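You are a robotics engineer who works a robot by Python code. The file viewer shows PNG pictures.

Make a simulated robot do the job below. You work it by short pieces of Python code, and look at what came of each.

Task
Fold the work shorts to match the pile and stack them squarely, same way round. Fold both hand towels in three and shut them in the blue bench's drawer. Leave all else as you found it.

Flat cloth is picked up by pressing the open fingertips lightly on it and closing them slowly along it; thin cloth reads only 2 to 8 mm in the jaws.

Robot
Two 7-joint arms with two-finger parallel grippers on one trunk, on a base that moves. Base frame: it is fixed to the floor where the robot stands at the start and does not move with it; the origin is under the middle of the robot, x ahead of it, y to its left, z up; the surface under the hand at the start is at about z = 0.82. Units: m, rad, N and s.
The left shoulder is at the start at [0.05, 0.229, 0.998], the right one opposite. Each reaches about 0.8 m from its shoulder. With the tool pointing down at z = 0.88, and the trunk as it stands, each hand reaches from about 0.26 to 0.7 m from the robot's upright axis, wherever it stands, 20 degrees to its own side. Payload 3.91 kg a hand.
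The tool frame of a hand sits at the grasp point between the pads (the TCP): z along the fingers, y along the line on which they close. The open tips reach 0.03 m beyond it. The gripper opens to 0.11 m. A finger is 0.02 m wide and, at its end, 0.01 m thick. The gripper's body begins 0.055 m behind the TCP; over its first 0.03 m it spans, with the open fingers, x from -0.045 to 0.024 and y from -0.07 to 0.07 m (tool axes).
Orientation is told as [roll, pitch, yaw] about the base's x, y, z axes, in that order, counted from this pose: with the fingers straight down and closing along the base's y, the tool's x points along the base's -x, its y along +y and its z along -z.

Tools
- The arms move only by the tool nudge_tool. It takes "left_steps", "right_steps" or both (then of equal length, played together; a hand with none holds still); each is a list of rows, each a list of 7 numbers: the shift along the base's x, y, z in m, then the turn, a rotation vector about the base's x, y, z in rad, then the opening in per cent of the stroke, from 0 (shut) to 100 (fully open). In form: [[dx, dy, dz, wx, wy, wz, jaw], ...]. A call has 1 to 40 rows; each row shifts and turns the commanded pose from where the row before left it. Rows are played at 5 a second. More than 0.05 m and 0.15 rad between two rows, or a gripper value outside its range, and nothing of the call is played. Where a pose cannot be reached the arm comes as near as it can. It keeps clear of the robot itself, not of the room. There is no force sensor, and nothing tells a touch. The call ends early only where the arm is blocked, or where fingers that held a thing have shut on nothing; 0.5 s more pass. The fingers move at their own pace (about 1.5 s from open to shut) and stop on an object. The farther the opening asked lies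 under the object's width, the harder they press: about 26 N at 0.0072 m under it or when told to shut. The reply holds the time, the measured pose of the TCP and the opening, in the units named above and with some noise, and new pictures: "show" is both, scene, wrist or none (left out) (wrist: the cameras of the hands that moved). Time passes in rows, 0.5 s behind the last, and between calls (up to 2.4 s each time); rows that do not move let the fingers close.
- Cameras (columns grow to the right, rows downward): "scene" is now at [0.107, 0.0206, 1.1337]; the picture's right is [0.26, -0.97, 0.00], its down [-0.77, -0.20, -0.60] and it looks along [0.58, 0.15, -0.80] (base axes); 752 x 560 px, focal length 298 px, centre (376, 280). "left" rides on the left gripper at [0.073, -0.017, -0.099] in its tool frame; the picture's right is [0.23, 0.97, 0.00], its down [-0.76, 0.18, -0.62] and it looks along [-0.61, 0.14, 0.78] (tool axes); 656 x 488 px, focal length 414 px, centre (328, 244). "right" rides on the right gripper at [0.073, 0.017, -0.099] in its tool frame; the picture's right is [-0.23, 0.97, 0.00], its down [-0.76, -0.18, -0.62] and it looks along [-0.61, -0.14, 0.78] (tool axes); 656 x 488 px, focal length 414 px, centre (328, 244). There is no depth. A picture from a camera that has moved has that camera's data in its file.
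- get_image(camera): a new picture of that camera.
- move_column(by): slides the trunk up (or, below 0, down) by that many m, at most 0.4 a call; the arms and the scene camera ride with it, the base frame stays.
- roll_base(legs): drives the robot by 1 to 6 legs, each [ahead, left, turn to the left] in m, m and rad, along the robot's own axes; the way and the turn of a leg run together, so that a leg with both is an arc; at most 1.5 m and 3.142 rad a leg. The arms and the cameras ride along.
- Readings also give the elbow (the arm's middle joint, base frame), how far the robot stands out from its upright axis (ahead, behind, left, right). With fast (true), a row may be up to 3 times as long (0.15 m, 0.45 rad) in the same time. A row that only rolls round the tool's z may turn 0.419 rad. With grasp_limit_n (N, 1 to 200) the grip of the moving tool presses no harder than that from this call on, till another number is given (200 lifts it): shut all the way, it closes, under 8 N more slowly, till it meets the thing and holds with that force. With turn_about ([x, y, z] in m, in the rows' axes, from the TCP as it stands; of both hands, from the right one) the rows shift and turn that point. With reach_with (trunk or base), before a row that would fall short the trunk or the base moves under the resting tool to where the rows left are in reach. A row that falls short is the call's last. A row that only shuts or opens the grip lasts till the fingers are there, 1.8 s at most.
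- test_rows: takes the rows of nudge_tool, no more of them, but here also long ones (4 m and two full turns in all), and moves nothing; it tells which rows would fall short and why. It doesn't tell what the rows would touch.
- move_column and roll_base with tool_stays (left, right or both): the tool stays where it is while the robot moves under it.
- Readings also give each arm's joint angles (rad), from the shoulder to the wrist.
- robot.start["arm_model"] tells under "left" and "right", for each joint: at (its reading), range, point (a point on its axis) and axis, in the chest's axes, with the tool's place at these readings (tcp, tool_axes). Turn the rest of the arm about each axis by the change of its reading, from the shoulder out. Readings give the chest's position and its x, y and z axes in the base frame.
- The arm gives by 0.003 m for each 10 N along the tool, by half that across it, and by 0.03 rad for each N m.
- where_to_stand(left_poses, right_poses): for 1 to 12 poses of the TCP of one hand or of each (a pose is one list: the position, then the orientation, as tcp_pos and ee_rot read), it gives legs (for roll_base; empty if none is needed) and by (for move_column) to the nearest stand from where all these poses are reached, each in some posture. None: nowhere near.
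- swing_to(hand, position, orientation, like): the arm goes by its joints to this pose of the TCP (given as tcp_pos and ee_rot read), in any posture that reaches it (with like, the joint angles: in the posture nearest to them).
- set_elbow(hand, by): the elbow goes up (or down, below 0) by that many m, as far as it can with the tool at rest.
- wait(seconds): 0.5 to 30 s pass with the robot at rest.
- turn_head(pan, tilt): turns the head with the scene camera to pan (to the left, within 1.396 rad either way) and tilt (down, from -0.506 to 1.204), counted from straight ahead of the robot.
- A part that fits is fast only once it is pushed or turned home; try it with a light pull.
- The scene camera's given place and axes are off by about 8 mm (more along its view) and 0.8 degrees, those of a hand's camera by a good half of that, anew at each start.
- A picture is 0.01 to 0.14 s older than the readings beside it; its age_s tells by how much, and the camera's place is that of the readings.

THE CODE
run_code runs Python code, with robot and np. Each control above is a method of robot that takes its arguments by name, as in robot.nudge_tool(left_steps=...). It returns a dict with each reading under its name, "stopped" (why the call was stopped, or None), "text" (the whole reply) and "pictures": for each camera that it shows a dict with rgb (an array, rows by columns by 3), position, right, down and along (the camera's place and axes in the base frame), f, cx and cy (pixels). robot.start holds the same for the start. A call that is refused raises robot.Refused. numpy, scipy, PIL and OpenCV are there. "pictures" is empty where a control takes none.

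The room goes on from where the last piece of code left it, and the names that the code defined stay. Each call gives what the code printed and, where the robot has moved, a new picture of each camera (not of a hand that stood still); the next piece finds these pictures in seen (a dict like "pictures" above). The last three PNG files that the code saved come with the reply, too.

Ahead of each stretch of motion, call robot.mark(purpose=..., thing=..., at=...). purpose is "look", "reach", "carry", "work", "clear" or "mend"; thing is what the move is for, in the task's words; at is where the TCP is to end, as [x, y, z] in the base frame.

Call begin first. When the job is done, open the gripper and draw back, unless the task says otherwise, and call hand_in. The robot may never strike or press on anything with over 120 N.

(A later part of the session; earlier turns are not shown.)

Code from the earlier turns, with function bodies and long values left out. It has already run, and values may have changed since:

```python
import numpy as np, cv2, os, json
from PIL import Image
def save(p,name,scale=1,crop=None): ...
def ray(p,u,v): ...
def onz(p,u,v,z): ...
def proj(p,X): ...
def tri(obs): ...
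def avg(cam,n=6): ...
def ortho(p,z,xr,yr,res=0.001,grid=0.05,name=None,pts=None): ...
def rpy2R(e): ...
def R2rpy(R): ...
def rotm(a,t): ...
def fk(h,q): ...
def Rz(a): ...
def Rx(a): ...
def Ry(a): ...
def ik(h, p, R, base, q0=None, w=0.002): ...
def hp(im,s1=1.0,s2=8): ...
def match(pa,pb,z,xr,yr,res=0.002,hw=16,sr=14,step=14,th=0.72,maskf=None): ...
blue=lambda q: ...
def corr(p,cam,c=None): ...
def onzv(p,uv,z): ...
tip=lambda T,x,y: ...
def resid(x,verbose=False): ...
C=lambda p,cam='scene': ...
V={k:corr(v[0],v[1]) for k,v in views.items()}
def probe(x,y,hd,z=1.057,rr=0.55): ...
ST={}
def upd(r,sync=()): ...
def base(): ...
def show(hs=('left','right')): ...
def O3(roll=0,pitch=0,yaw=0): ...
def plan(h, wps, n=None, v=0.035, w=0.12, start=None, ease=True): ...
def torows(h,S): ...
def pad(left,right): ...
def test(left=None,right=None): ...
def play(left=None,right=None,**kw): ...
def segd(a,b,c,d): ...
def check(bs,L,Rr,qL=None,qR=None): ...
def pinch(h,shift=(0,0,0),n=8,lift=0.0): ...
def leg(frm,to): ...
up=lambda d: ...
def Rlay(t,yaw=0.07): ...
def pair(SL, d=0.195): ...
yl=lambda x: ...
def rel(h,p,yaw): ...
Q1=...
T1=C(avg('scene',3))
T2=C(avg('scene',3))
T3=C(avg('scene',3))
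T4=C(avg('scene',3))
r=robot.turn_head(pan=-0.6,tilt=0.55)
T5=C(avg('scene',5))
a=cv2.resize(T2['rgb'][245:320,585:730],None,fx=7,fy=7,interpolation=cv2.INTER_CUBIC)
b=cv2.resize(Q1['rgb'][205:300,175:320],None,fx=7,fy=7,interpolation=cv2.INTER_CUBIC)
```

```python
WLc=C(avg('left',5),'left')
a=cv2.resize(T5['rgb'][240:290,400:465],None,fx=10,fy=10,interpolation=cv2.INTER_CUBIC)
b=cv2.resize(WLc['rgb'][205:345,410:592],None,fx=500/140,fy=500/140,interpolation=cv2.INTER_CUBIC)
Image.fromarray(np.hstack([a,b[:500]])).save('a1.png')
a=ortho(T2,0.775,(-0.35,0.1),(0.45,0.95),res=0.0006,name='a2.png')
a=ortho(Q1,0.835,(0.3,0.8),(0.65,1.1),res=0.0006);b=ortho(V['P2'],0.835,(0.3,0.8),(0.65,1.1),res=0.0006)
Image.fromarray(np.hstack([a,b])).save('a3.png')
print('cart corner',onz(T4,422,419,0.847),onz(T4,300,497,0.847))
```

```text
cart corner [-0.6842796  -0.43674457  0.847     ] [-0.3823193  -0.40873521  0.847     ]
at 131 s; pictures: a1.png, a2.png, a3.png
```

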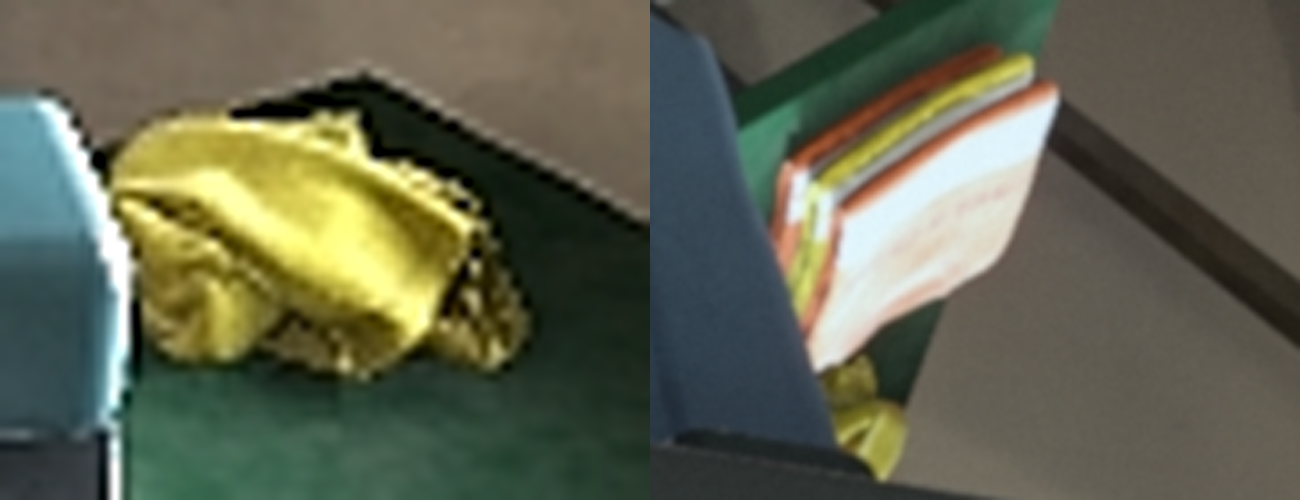

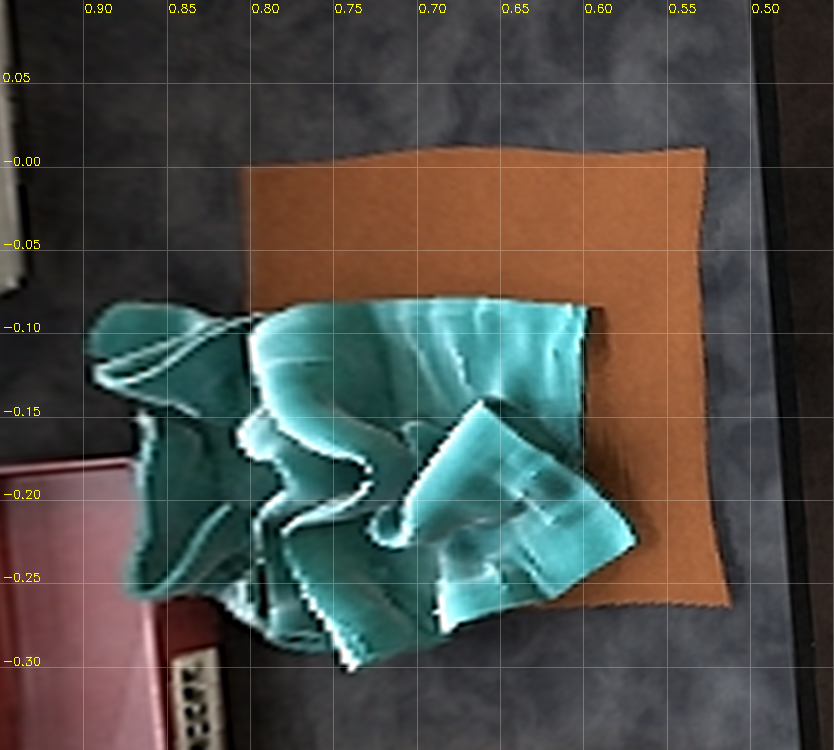

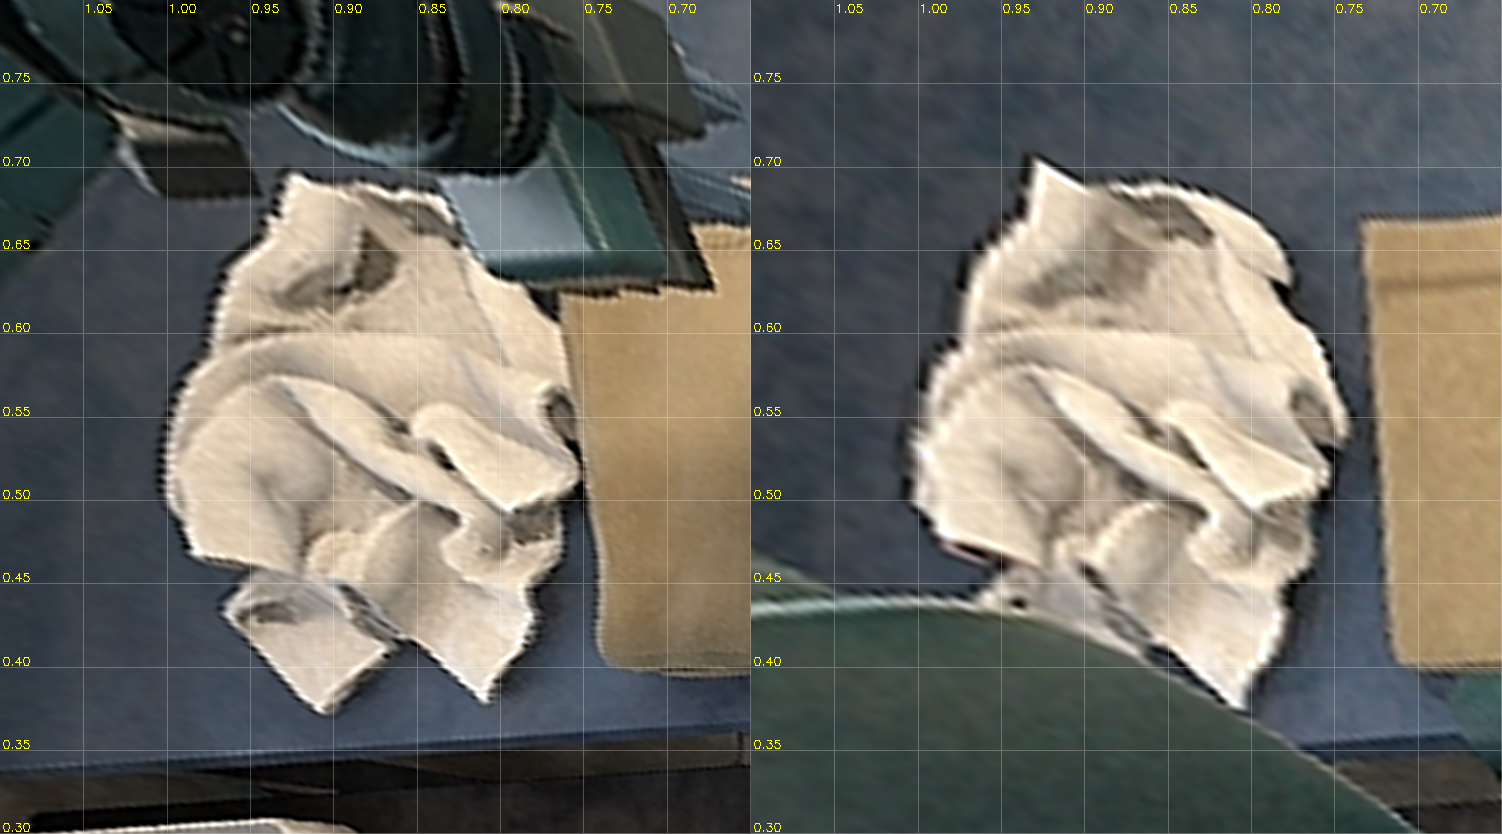

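```python
def leg(frm,to):
    th=(to[2]-frm[2]+np.pi)%(2*np.pi)-np.pi;d=Rz(-frm[2])[:2,:2]@(np.array(to[:2])-frm[:2])
    if abs(th)<1e-4: return [float(d[0]),float(d[1]),0.0]
    Mx=np.array([[np.sin(th),-(1-np.cos(th))],[1-np.cos(th),np.sin(th)]])/th
    a=np.linalg.solve(Mx,d);return [float(a[0]),float(a[1]),float(th)]
robot.mark(purpose="reach",thing="teal hand towel",at=[-0.22,0.59,0.8])
r=robot.roll_base(legs=[leg(ST['robot x, y, heading'],(-0.15,0.14,1.635))]);upd(r,('left','right'))
r=robot.move_column(by=-0.13);upd(r,('left','right'));show()
r=robot.turn_head(pan=0.0,tilt=0.85);upd(r)
T6=C(avg('scene',5));save(T6,'a1.png',6,(290,190,490,370))
WL=C(avg('left',3),'left')
```

```text
left [-0.3084  0.6784  0.9556] rot [0.552, -0.002, -0.346] w 0.0224 err mm [0. 0. 0.] rerr [0. 0. 0.] elb [-0.5862, 0.4101, 1.1398] q [1.567, 0.721, -1.644, 1.792, 1.176, -1.079, -0.794]
right [0.0637 0.5547 1.0361] rot [0.0, -0.002, 1.148] w 0.0554 err mm [0. 0. 0.] rerr [0. 0. 0.] elb [0.3141, 0.4011, 1.1631] q [1.667, 0.998, -1.403, 2.005, -1.417, 1.773, -1.634]
base [-0.15   0.139  1.623  1.142] out [0.58, 0.3, 0.48, 0.54] t 137.3 stopped None
at 139 s; pictures: scene, right, left, a1.png
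```

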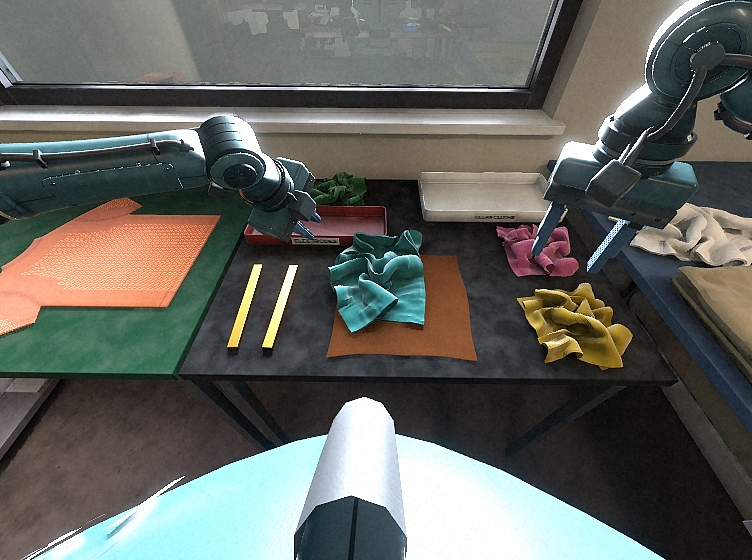

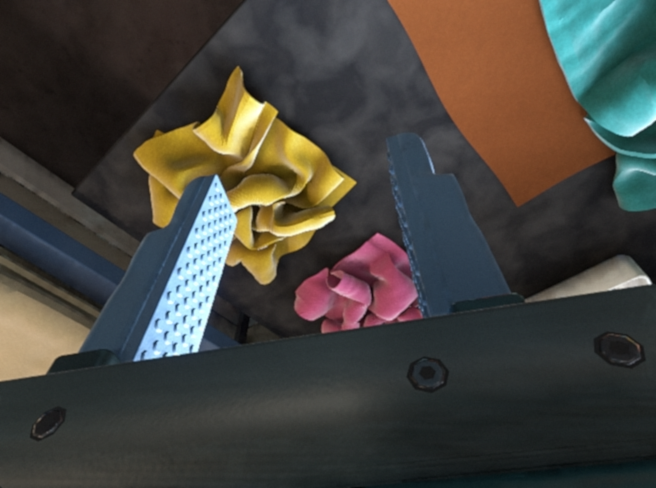

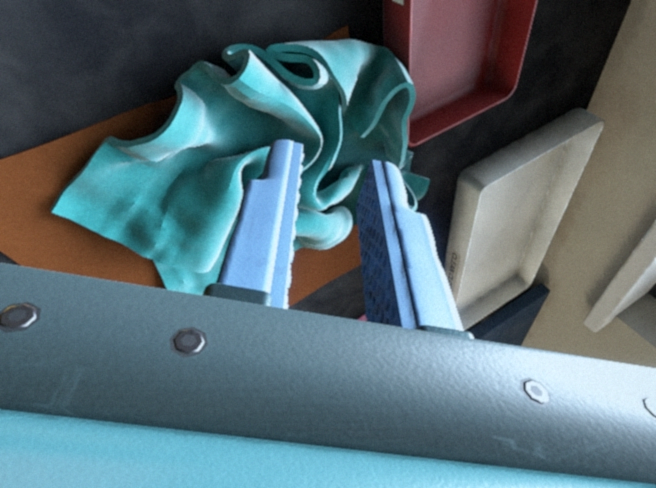

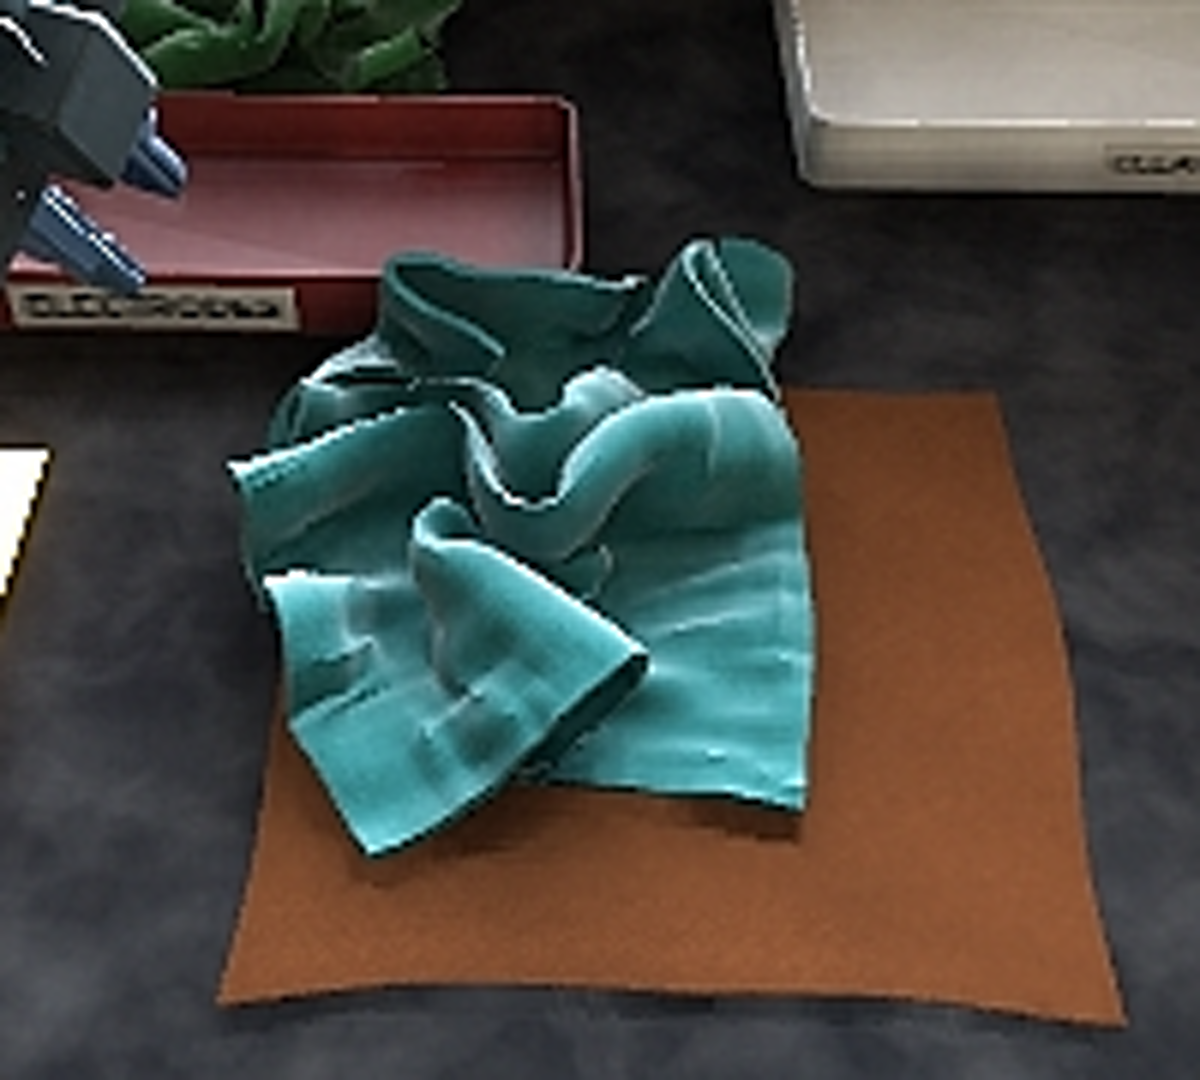

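```python
W=C(avg('right',3),'right')
for nm,obs in {'L corner':[(T6,351.6,332.1),(WL,52,212),(T2,347.6,363.6)],'R corner':[(T6,423.5,324.5),(T2,411.6,358)],
 'L pleat top':[(T6,397.5,299.5),(T2,388.6,335)],'L long edge':[(T6,338,309.5),(WL,105,138),(T2,337,344)],
 'mat NL':[(T6,326,357),(T2,325,385.3)],'mat NR':[(T6,477.3,360.3),(T2,458,390.5)],'mat FR':[(T6,455.5,255.3),(T2,442.5,298.7),(W,518,207)],
 'edge mid':[(T6,376,320),(WL,154,260)]}.items():
    X,e=tri(obs);print(nm,np.round(X,4),e)
a=ortho(T6,0.765,(-0.33,0.05),(0.48,0.92),res=0.0006,grid=0.02);b=ortho(WL,0.765,(-0.33,0.05),(0.48,0.92),res=0.0006,grid=0.02)
Image.fromarray(np.hstack([a,b])).save('a1.png')
```

```text
L corner [-0.2235  0.5743  0.7692] [array([ 0.5, -0.8]), array([-7.4, -2.8]), array([ 1. , -0.6])]
R corner [-0.0833  0.6     0.7717] [array([ 0., -0.]), array([-0.,  0.])]
L pleat top [-0.1385  0.6211  0.8196] [array([ 0., -0.]), array([-0.,  0.])]
L long edge [-0.2586  0.6245  0.7706] [array([ 0.5, -0.4]), array([-4.8, -2.4]), array([ 0.5, -0.5])]
mat NL [-0.2659  0.5203  0.7601] [array([ 0.1, -0. ]), array([-0.1,  0. ])]
mat NR [0.0138 0.5328 0.7662] [array([-0.1,  0.1]), array([ 0.1, -0.1])]
mat FR [0.003  0.8158 0.7638] [array([0.2, 0.3]), array([-0.1, -0.1]), array([0.3, 0.3])]
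edge mid [-0.1715  0.6075  0.7839] [array([ 3.8, -5.1]), array([-17.6,  -5.7])]
at 139 s; pictures: a1.png
```

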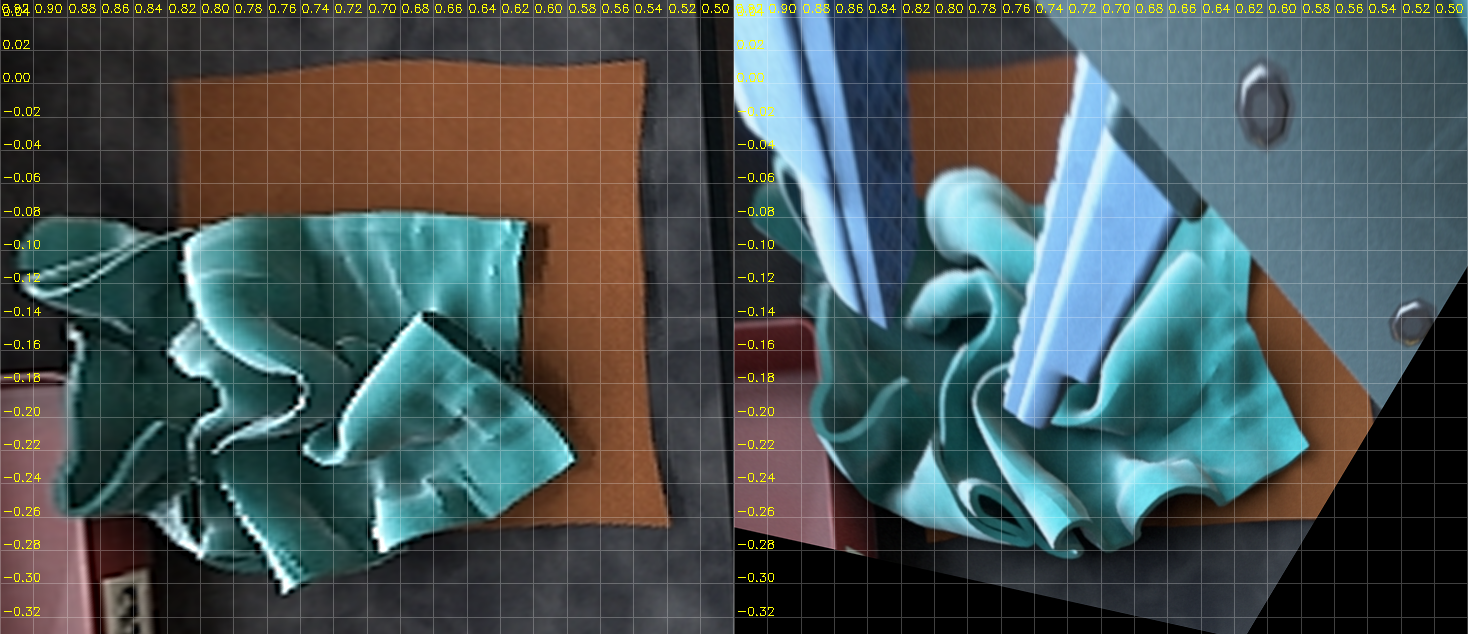

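```python
m=match(T6,T2,0.757,(-0.45,0.3),(0.52,1.0),res=0.0015,hw=13,step=9,th=0.7,maskf=lambda q:q.max()<110 and abs(q[...,0].astype(int)-q[...,2]).max()<25)
zs=np.array([tri([(T6,*u),(T2,*v)])[0][2] for u,v,_,_ in m]);print(len(zs),np.percentile(zs,[25,50,75]))
m=match(T6,W,0.757,(-0.45,0.3),(0.52,1.0),res=0.0015,hw=13,step=9,th=0.7,maskf=lambda q:q.max()<110 and abs(q[...,0].astype(int)-q[...,2]).max()<25)
zs=np.array([tri([(T6,*u),(W,*v)])[0][2] for u,v,_,_ in m]);print(len(zs),np.percentile(zs,[25,50,75]) if len(zs) else '')
def scoop_pose(Plow,t,az,w):
    R=Rlay(t,az);a=R[:,2];n=np.array([np.cos(t)*np.cos(az),np.cos(t)*np.sin(az),np.sin(t)])
    return np.array(Plow)-0.03*a+w/2*n,R
dirv=lambda az:np.array([np.cos(az),np.sin(az),0])
EL=np.array([-0.201,0.587,0.0]);azL=2.05
p,R=scoop_pose(EL-0.03*dirv(azL)+up(0.785),1.0,azL,0.044);print(p)
SL_=plan('left',[(p+np.array([-0.03,0.0,0.09]),Rlay(0.8,1.8),40),(p,R,40)],n=15)
r=test(SL_)
if 'every row' in r['text']:
    robot.mark(purpose="reach",thing="teal hand towel (left corner)",at=list(p))
    r=play(SL_);show(['left'])
    WL2=C(avg('left',3),'left');save(WL2,'a1.png',2)
```

```text
263 [0.75875244 0.76152768 0.76457895]
100 [0.76006824 0.76306886 0.76408193]
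[-0.18100905  0.5485262   0.81972143]
TEST 15 every row is in reach
left [-0.1812  0.5484  0.8189] rot [0.997, 0.0, 0.482] w 0.0442 err mm [-0.2 -0.1 -0.8] rerr [-0.003 -0.001  0.003] elb [-0.3899, 0.4569, 1.0129] q [1.155, 0.031, -1.948, 1.747, 0.319, -1.965, 0.668]
base [-0.15   0.139  1.623  1.145] out [0.45, 0.3, 0.3, 0.54] t 142.0 stopped None
at 142 s; pictures: scene, left, a1.png
```

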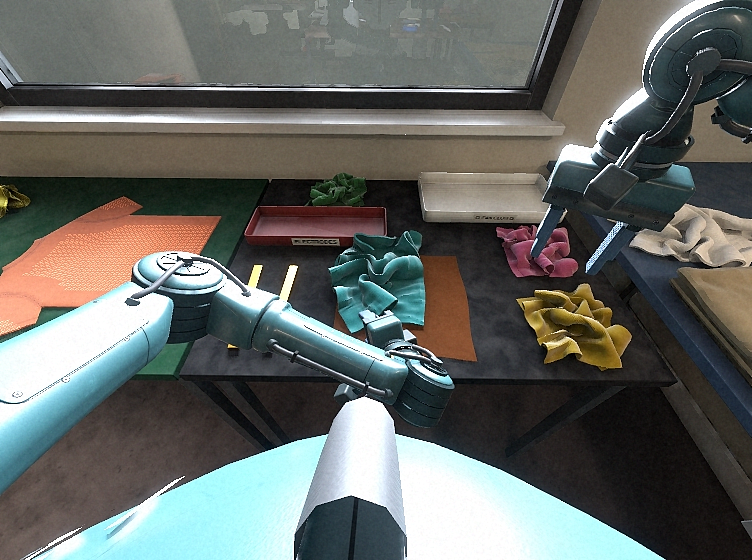

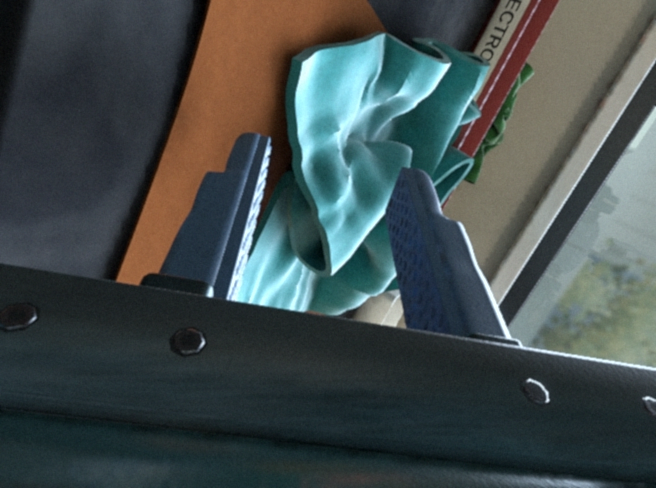

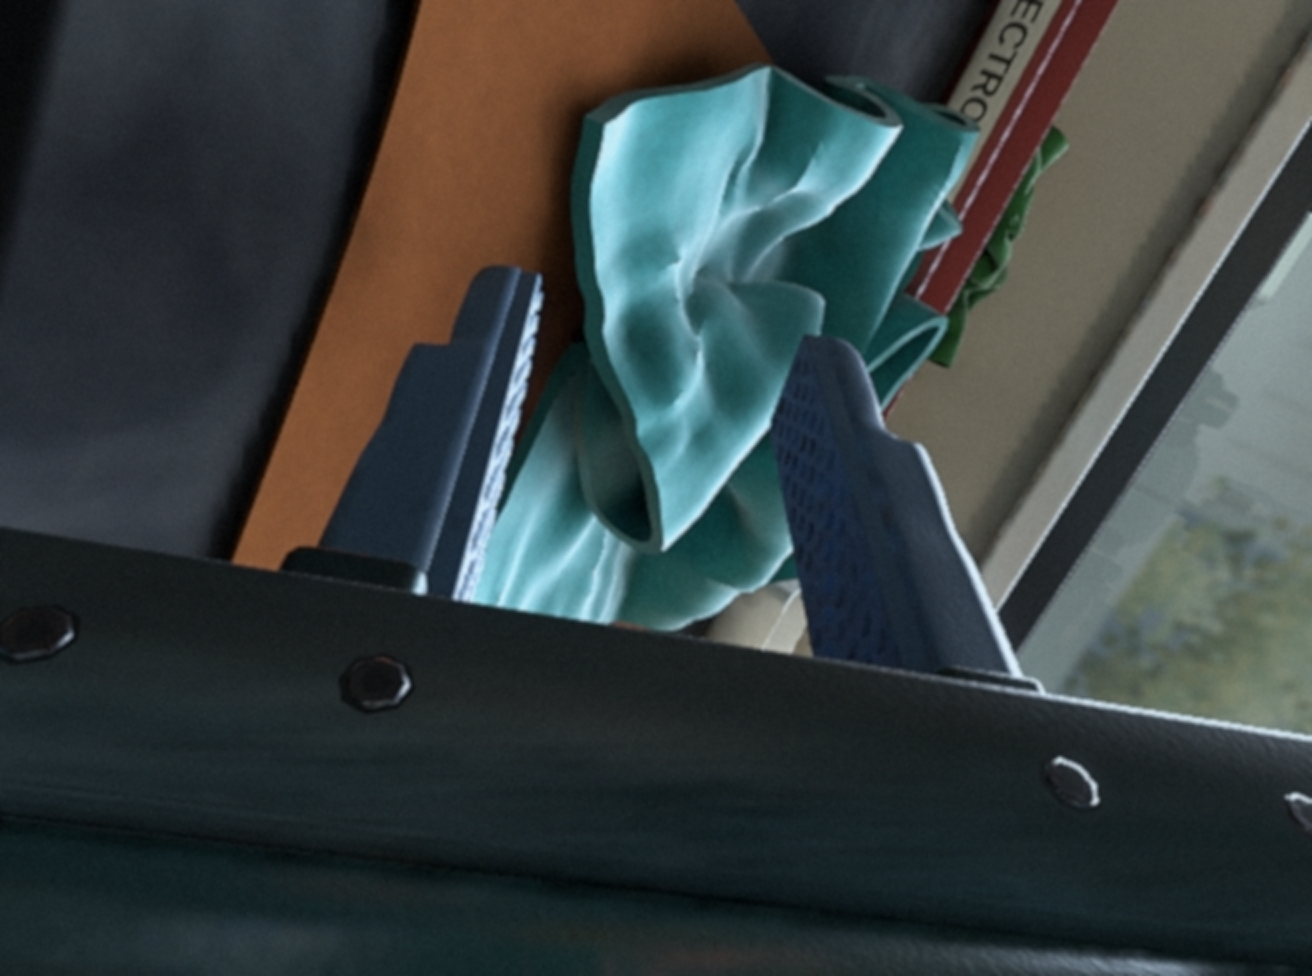

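```python
print(tri([(WL,52,212),(WL2,302,61)]),tri([(T6,351.6,332.1),(WL2,302,61)]))
print(tri([(WL,105,138),(WL2,386,33)]))
print(tri([(T6,397.5,299.5),(WL2,331,274)]))
# hem's lower edge, laid on the vertical plane through corner and pleat
c0=np.array([-0.2225,0.576,0]);c1=np.array([-0.1385,0.621,0]);e=(c1-c0)/np.linalg.norm(c1-c0);nrm=np.array([-e[1],e[0],0])
for uv in ((292,59),(286,90),(286,120),(292,150),(293,172),(305,200),(318,235)):
    o,d=ray(WL2,*uv);X=o+d*((c0-o)@nrm)/(d@nrm);print(uv,np.round(X,4),round((X-c0)@e,3))
print('mat edge',[np.round(onz(WL2,u,v,0.763),4) for u,v in ((209,0),(170,130),(118,280))],[np.round(onz(T6,u,v,0.763),4) for u,v in ((340,355.5),(360,354),(390,355))])
```

```text
(array([-0.22375698,  0.57660344,  0.7715355 ]), [array([-3.3, -2.4]), array([1. , 6.6])]) (array([-0.22389151,  0.56894701,  0.77470314]), [array([-0.2,  0. ]), array([-0.6,  1.3])])
(array([-0.25932589,  0.62599869,  0.77421763]), [array([-1.7, -1.4]), array([0.2, 2.8])])
(array([-0.14165203,  0.63918521,  0.79926833]), [array([-1.8, -0.9]), array([-5.5,  5.5])])
(292, 59) [-0.2246  0.5749  0.7669] -0.002
(286, 90) [-0.2143  0.5804  0.7666] 0.009
(286, 120) [-0.2044  0.5857  0.769 ] 0.02
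(292, 150) [-0.1949  0.5908  0.7744] 0.031
(293, 172) [-0.1869  0.5951  0.777 ] 0.04
(305, 200) [-0.1784  0.5996  0.7857] 0.05
(318, 235) [-0.167   0.6058  0.796 ] 0.063
mat edge [array([-0.2225,  0.5322,  0.763 ]), array([-0.1853,  0.5369,  0.763 ]), array([-0.1318,  0.5407,  0.763 ])] [array([-0.2399,  0.5239,  0.763 ]), array([-0.203,  0.53 ,  0.763]), array([-0.1467,  0.5325,  0.763 ])]
at 142 s; pictures: none, as the robot has not moved
```

```python
azL=2.05;HL=np.array([-0.2044,0.5857,0]);GLt=HL+0.016*dirv(azL);RL=Rlay(0.03,azL)
SL_=plan('left',[(GLt+up(0.838)-0.01*dirv(azL),Rlay(0.35,azL),37),(GLt+up(0.822),RL,37)],n=10)
SL_+=[[GLt+up(z),RL,37] for z in (0.81,0.803,0.7985,0.7985)]
r=test(SL_)
if 'every row' in r['text']:
    robot.mark(purpose="reach",thing="teal hand towel (left corner)",at=list(GLt+up(0.798)))
    r=play(SL_);show(['left'])
```

```text
TEST 14 every row is in reach
left [-0.212   0.6     0.7975] rot [0.028, 0.002, 0.48] w 0.0413 err mm [-0.2  0.1 -1. ] rerr [-0.003  0.001  0.001] elb [-0.4679, 0.4459, 1.017] q [1.131, 0.291, -1.47, 1.466, 1.127, -1.499, 0.019]
base [-0.15   0.139  1.623  1.145] out [0.52, 0.3, 0.36, 0.54] t 145.0 stopped None
at 145 s; pictures: scene, left
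```

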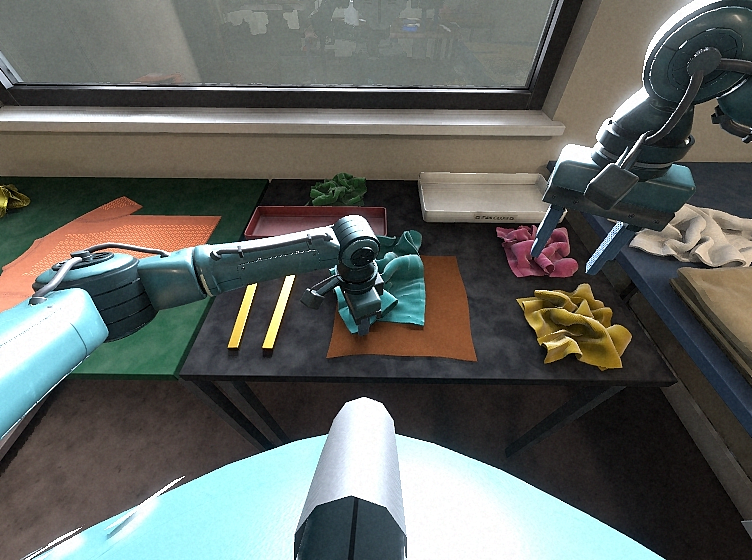

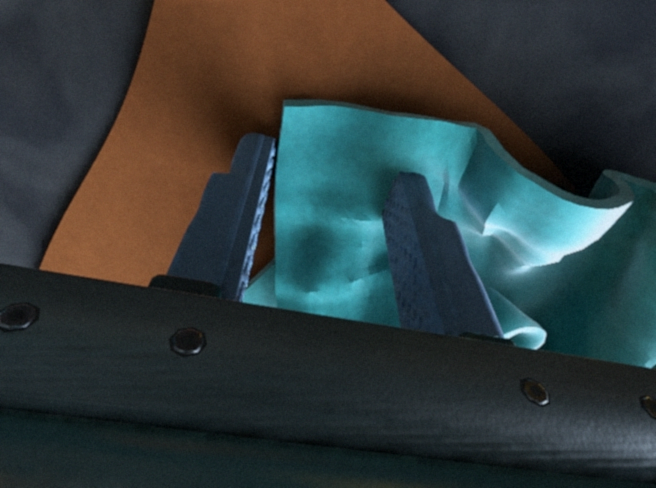

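```python
r=play([[GLt+up(0.7955),RL,37]]);show(['left'])
WL2=C(avg('left',3),'left');save(WL2,'a1.png',3,(170,60,500,320))
```

```text
left [-0.2121  0.5999  0.7952] rot [0.03, 0.002, 0.48] w 0.0413 err mm [-0.3  0.  -0.3] rerr [-0.001  0.002  0.001] elb [-0.468, 0.445, 1.0159] q [1.127, 0.29, -1.471, 1.461, 1.122, -1.496, 0.017]
base [-0.15   0.139  1.623  1.145] out [0.52, 0.3, 0.36, 0.54] t 145.5 stopped None
at 146 s; pictures: scene, a1.png
```

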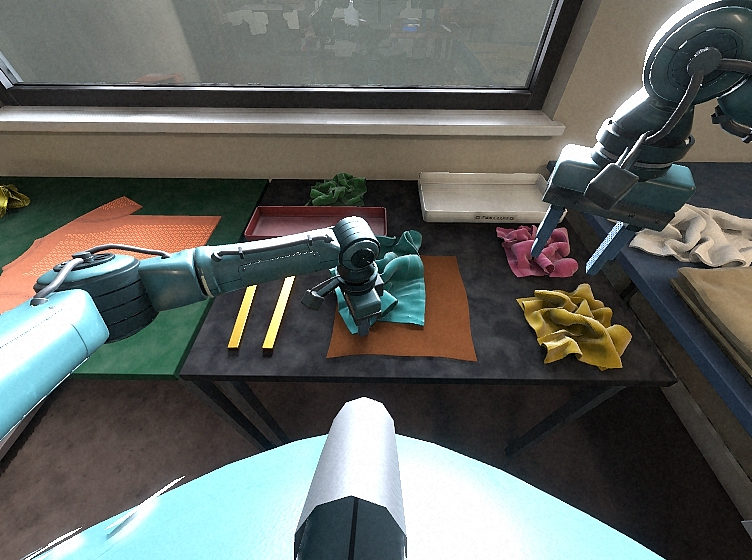

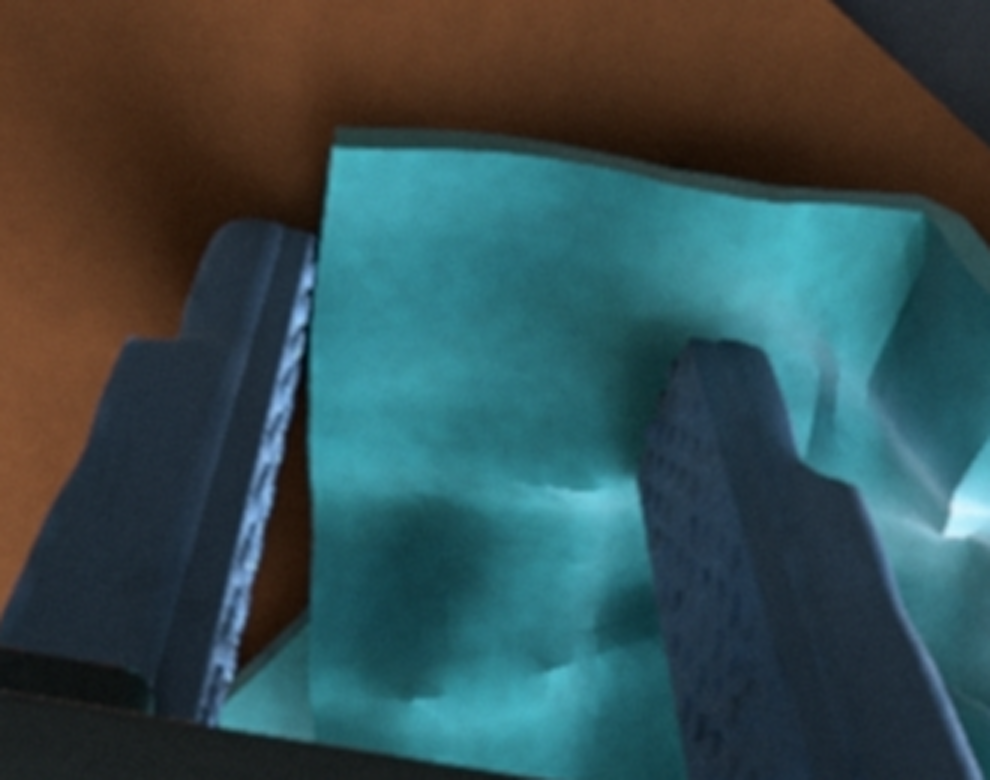

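```python
robot.mark(purpose="work",thing="teal hand towel (pinch the left corner)",at=list(GLt+0.017*dirv(azL)+up(0.794)))
SL_=pinch('left',0.017*dirv(azL),n=6)
for s_ in SL_: s_[0][2]=0.7942
r=play(SL_,grasp_limit_n=16);show(['left'])
WL2=C(avg('left',3),'left');save(WL2,'a1.png',3,(170,60,500,320))
```

```text
left [-0.2196  0.6149  0.7948] rot [0.03, 0.005, 0.478] w 0.0049 err mm [ 0.  -0.1  0.6] rerr [-0.002  0.004 -0.001] elb [-0.466, 0.447, 1.0189] q [1.136, 0.284, -1.463, 1.401, 1.133, -1.487, -0.037]
base [-0.15   0.139  1.623  1.145] out [0.54, 0.3, 0.36, 0.54] t 147.2 stopped None
at 147 s; pictures: scene, left, a1.png
```

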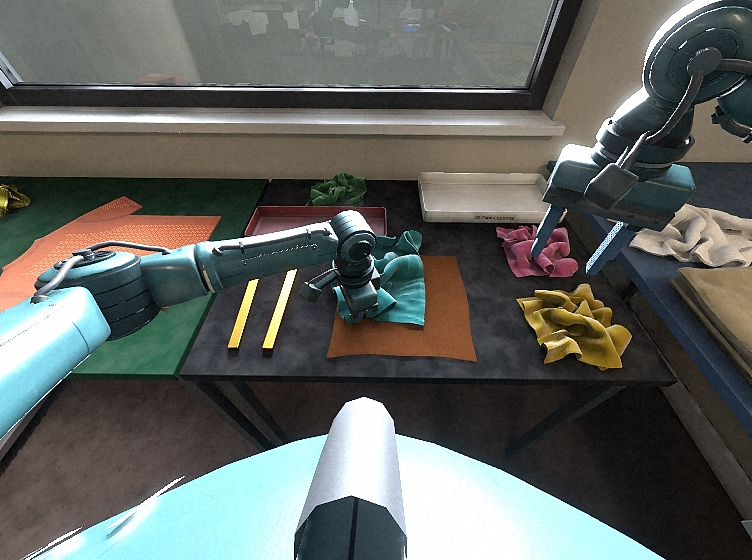

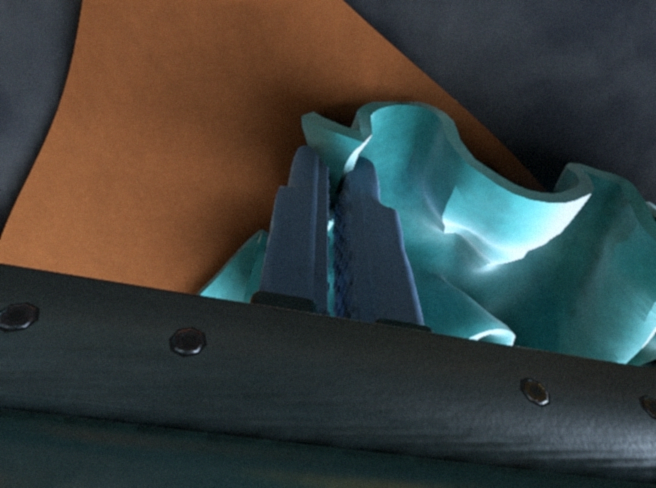

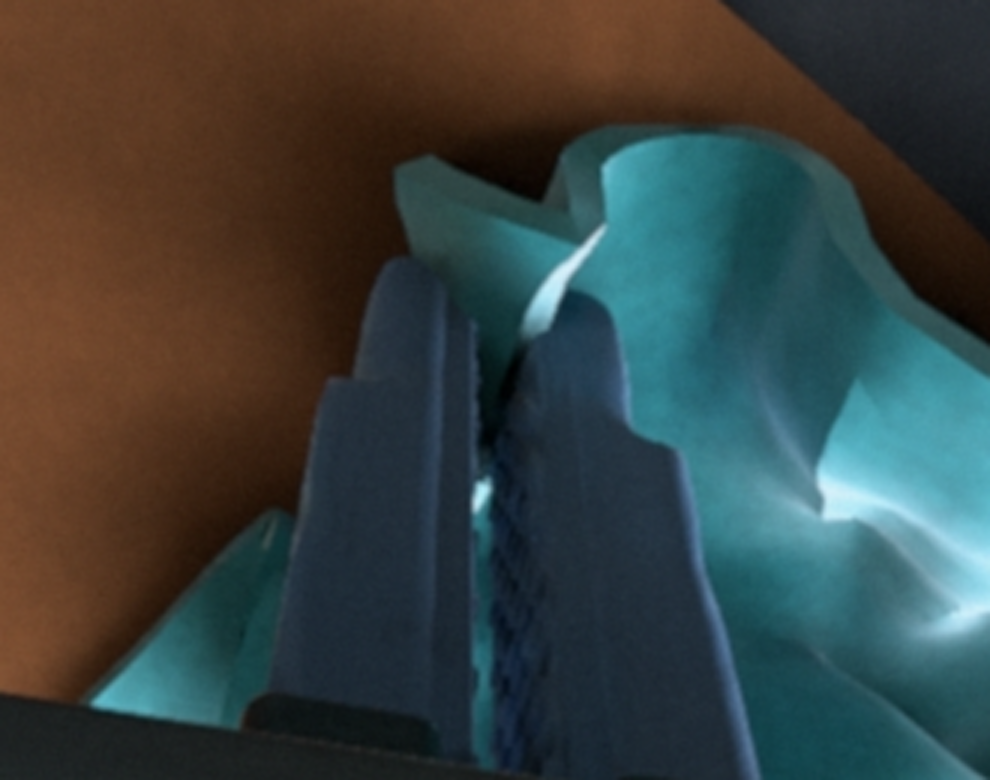

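```python
azR=1.55;HR=np.array([-0.103,0.604,0]);GRt=HR+0.016*dirv(azR);RR=Rlay(0.03,azR)
SL_=plan('left',[([-0.24,0.61,0.82],Rlay(0.03,1.95),0),([-0.315,0.60,0.84],Rlay(0.03,1.68),0)],n=11)
SR_=plan('right',[([-0.04,0.60,0.92],Rlay(0.02,1.95),42),(GRt+up(0.83),RR,37)],n=16)
r=test(SL_,SR_)
if 'every row' in r['text']:
    robot.mark(purpose="reach",thing="teal hand towel (right corner)",at=list(GRt+up(0.795)))
    r=play(SL_,SR_);show()
    W=C(avg('right',3),'right');T7=C(avg('scene',3))
    a=ortho(W,0.77,(-0.2,-0.02),(0.53,0.71),res=0.0003,grid=0.01);b=ortho(T7,0.77,(-0.2,-0.02),(0.53,0.71),res=0.0003,grid=0.01)
    Image.fromarray(np.hstack([a,b])).save('a1.png')
```

```text
TEST 16 every row is in reach
left [-0.3149  0.6     0.8396] rot [0.031, 0.002, 0.11] w 0.0047 err mm [ 0.1  0.  -0.4] rerr [0.001 0.002 0.001] elb [-0.5551, 0.415, 1.0479] q [1.192, 0.597, -1.426, 1.669, 1.225, -1.517, -0.464]
right [-0.1027  0.6201  0.8289] rot [0.029, 0.0, -0.016] w 0.0403 err mm [-0.   0.1 -1.1] rerr [-0.001  0.     0.005] elb [0.1659, 0.4891, 1.0659] q [1.3, 0.421, -1.597, 1.541, -1.843, 1.417, -0.349]
base [-0.15   0.139  1.623  1.145] out [0.54, 0.3, 0.45, 0.4] t 151.0 stopped None
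at 151 s; pictures: scene, right, left, a1.png
```

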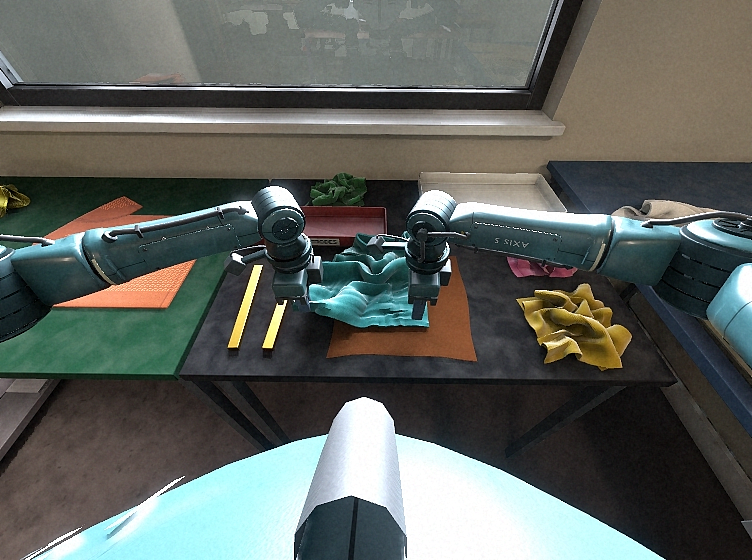

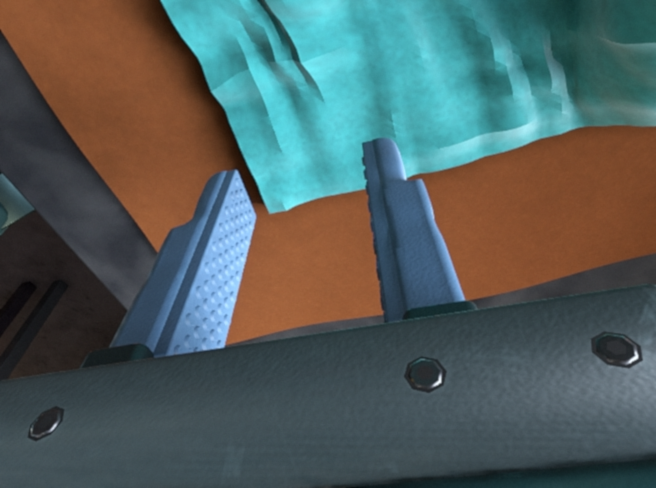

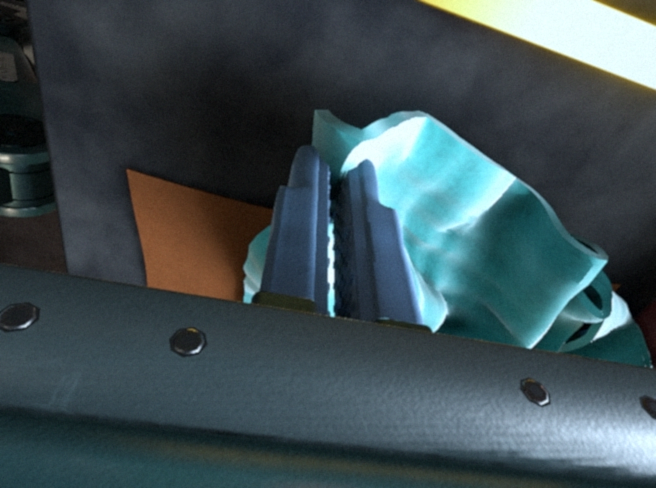

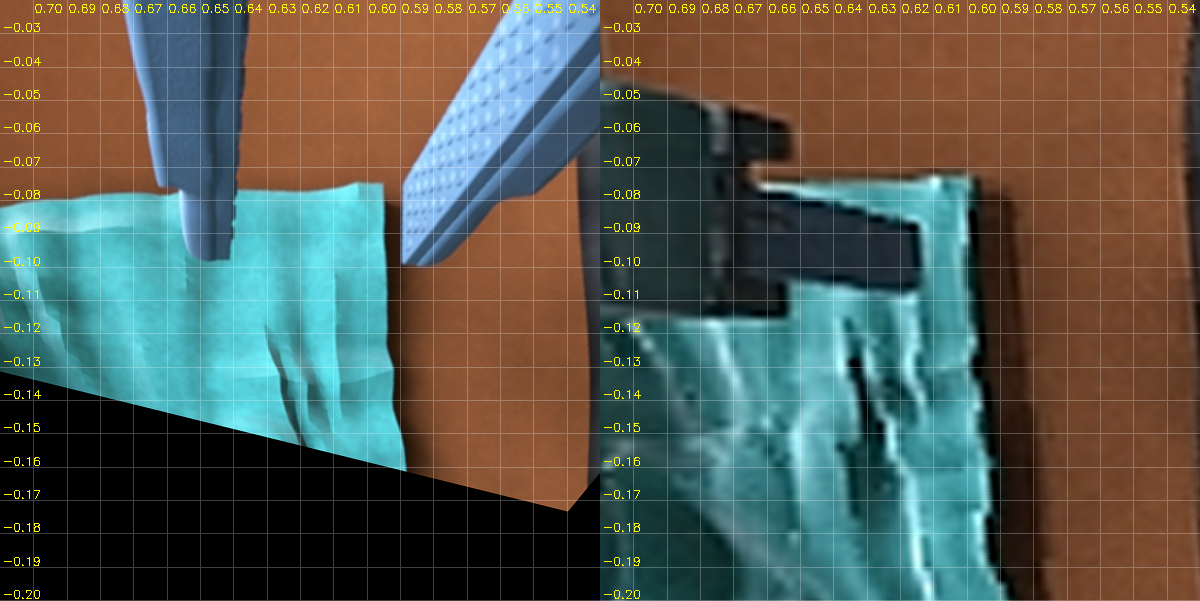

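```python
GRt=np.array([-0.096,0.611,0]);RR=Rlay(0.02,1.54)
SR_=[[GRt+up(z),RR,37] for z in (0.817,0.806,0.798,0.7935,0.7935)]
r=play(right=SR_);show(['right'])
```

```text
right [-0.0957  0.611   0.7935] rot [0.023, 0.0, -0.031] w 0.0403 err mm [0.3 0.  0. ] rerr [ 0.003 -0.    -0.   ] elb [0.17, 0.483, 1.0491] q [1.241, 0.431, -1.628, 1.532, -1.89, 1.361, -0.335]
base [-0.15   0.139  1.623  1.145] out [0.53, 0.3, 0.45, 0.4] t 152.3 stopped None
at 152 s; pictures: scene, right
```

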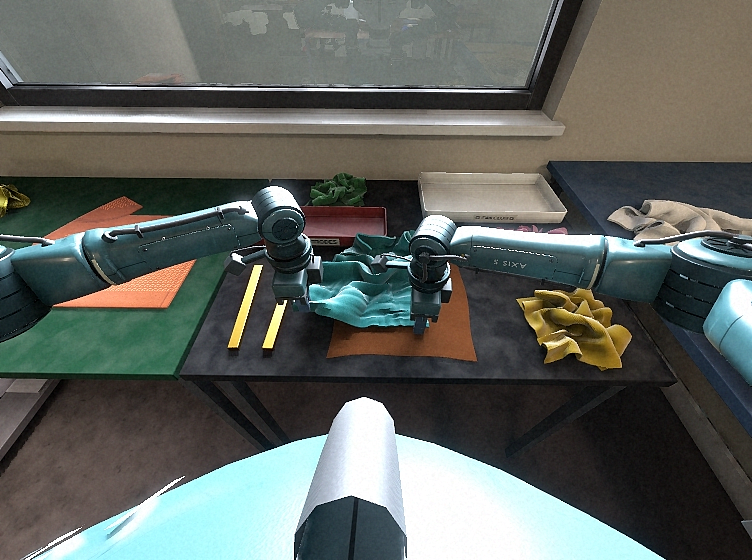

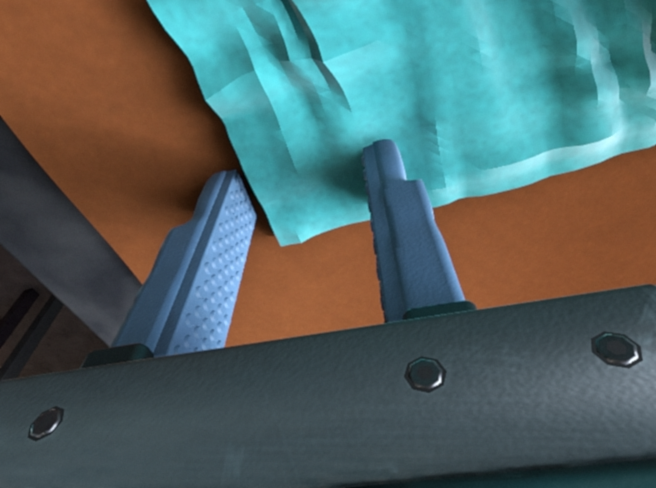

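```python
robot.mark(purpose="work",thing="teal hand towel (pinch the right corner)",at=[-0.096,0.628,0.793])
SR_=pinch('right',0.017*dirv(1.54),n=6)
for s_ in SR_: s_[0][2]=0.7927
r=play(right=SR_,grasp_limit_n=16);show(['right'])
if ST['right_width']>0.002 and not r['stopped']:
    robot.mark(purpose="carry",thing="teal hand towel",at=[-0.09,0.65,1.0])
    Rv=Rlay(0.03,1.6)
    SL_=plan('left',[([-0.318,0.62,0.89],Rv,0),([-0.325,0.655,1.0],Rv,0)],n=12)
    SR_=plan('right',[([-0.094,0.632,0.88],Rv,0),([-0.09,0.662,1.0],Rv,0)],n=12)
    r=play(SL_,SR_);show()
    T7=C(avg('scene',3));save(T7,'a1.png',4,(230,140,530,390))
```

```text
right [-0.0956  0.6282  0.7934] rot [0.023, 0.004, -0.031] w 0.0047 err mm [-0.1  0.2  0.7] rerr [ 0.003  0.004 -0.   ] elb [0.1629, 0.4851, 1.0502] q [1.246, 0.408, -1.618, 1.456, -1.873, 1.353, -0.393]
base [-0.15   0.139  1.623  1.145] out [0.54, 0.3, 0.45, 0.4] t 154.2 stopped None
left [-0.325   0.6549  1.0001] rot [0.03, -0.002, 0.031] w 0.0047 err mm [ 0.  -0.1  0.1] rerr [ 0.    -0.002  0.002] elb [-0.5361, 0.4449, 1.1239] q [1.48, 0.52, -1.288, 1.47, 1.445, -1.778, -0.677]
right [-0.0895  0.6618  0.9989] rot [0.026, 0.002, 0.028] w 0.0047 err mm [ 0.5 -0.2 -1.1] rerr [-0.004  0.002 -0.001] elb [0.165, 0.4999, 1.1509] q [1.587, 0.415, -1.452, 1.44, -1.593, 1.682, -0.517]
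base [-0.15   0.139  1.623  1.144] out [0.58, 0.3, 0.44, 0.4] t 157.1 stopped None
at 157 s; pictures: scene, right, left, a1.png
```

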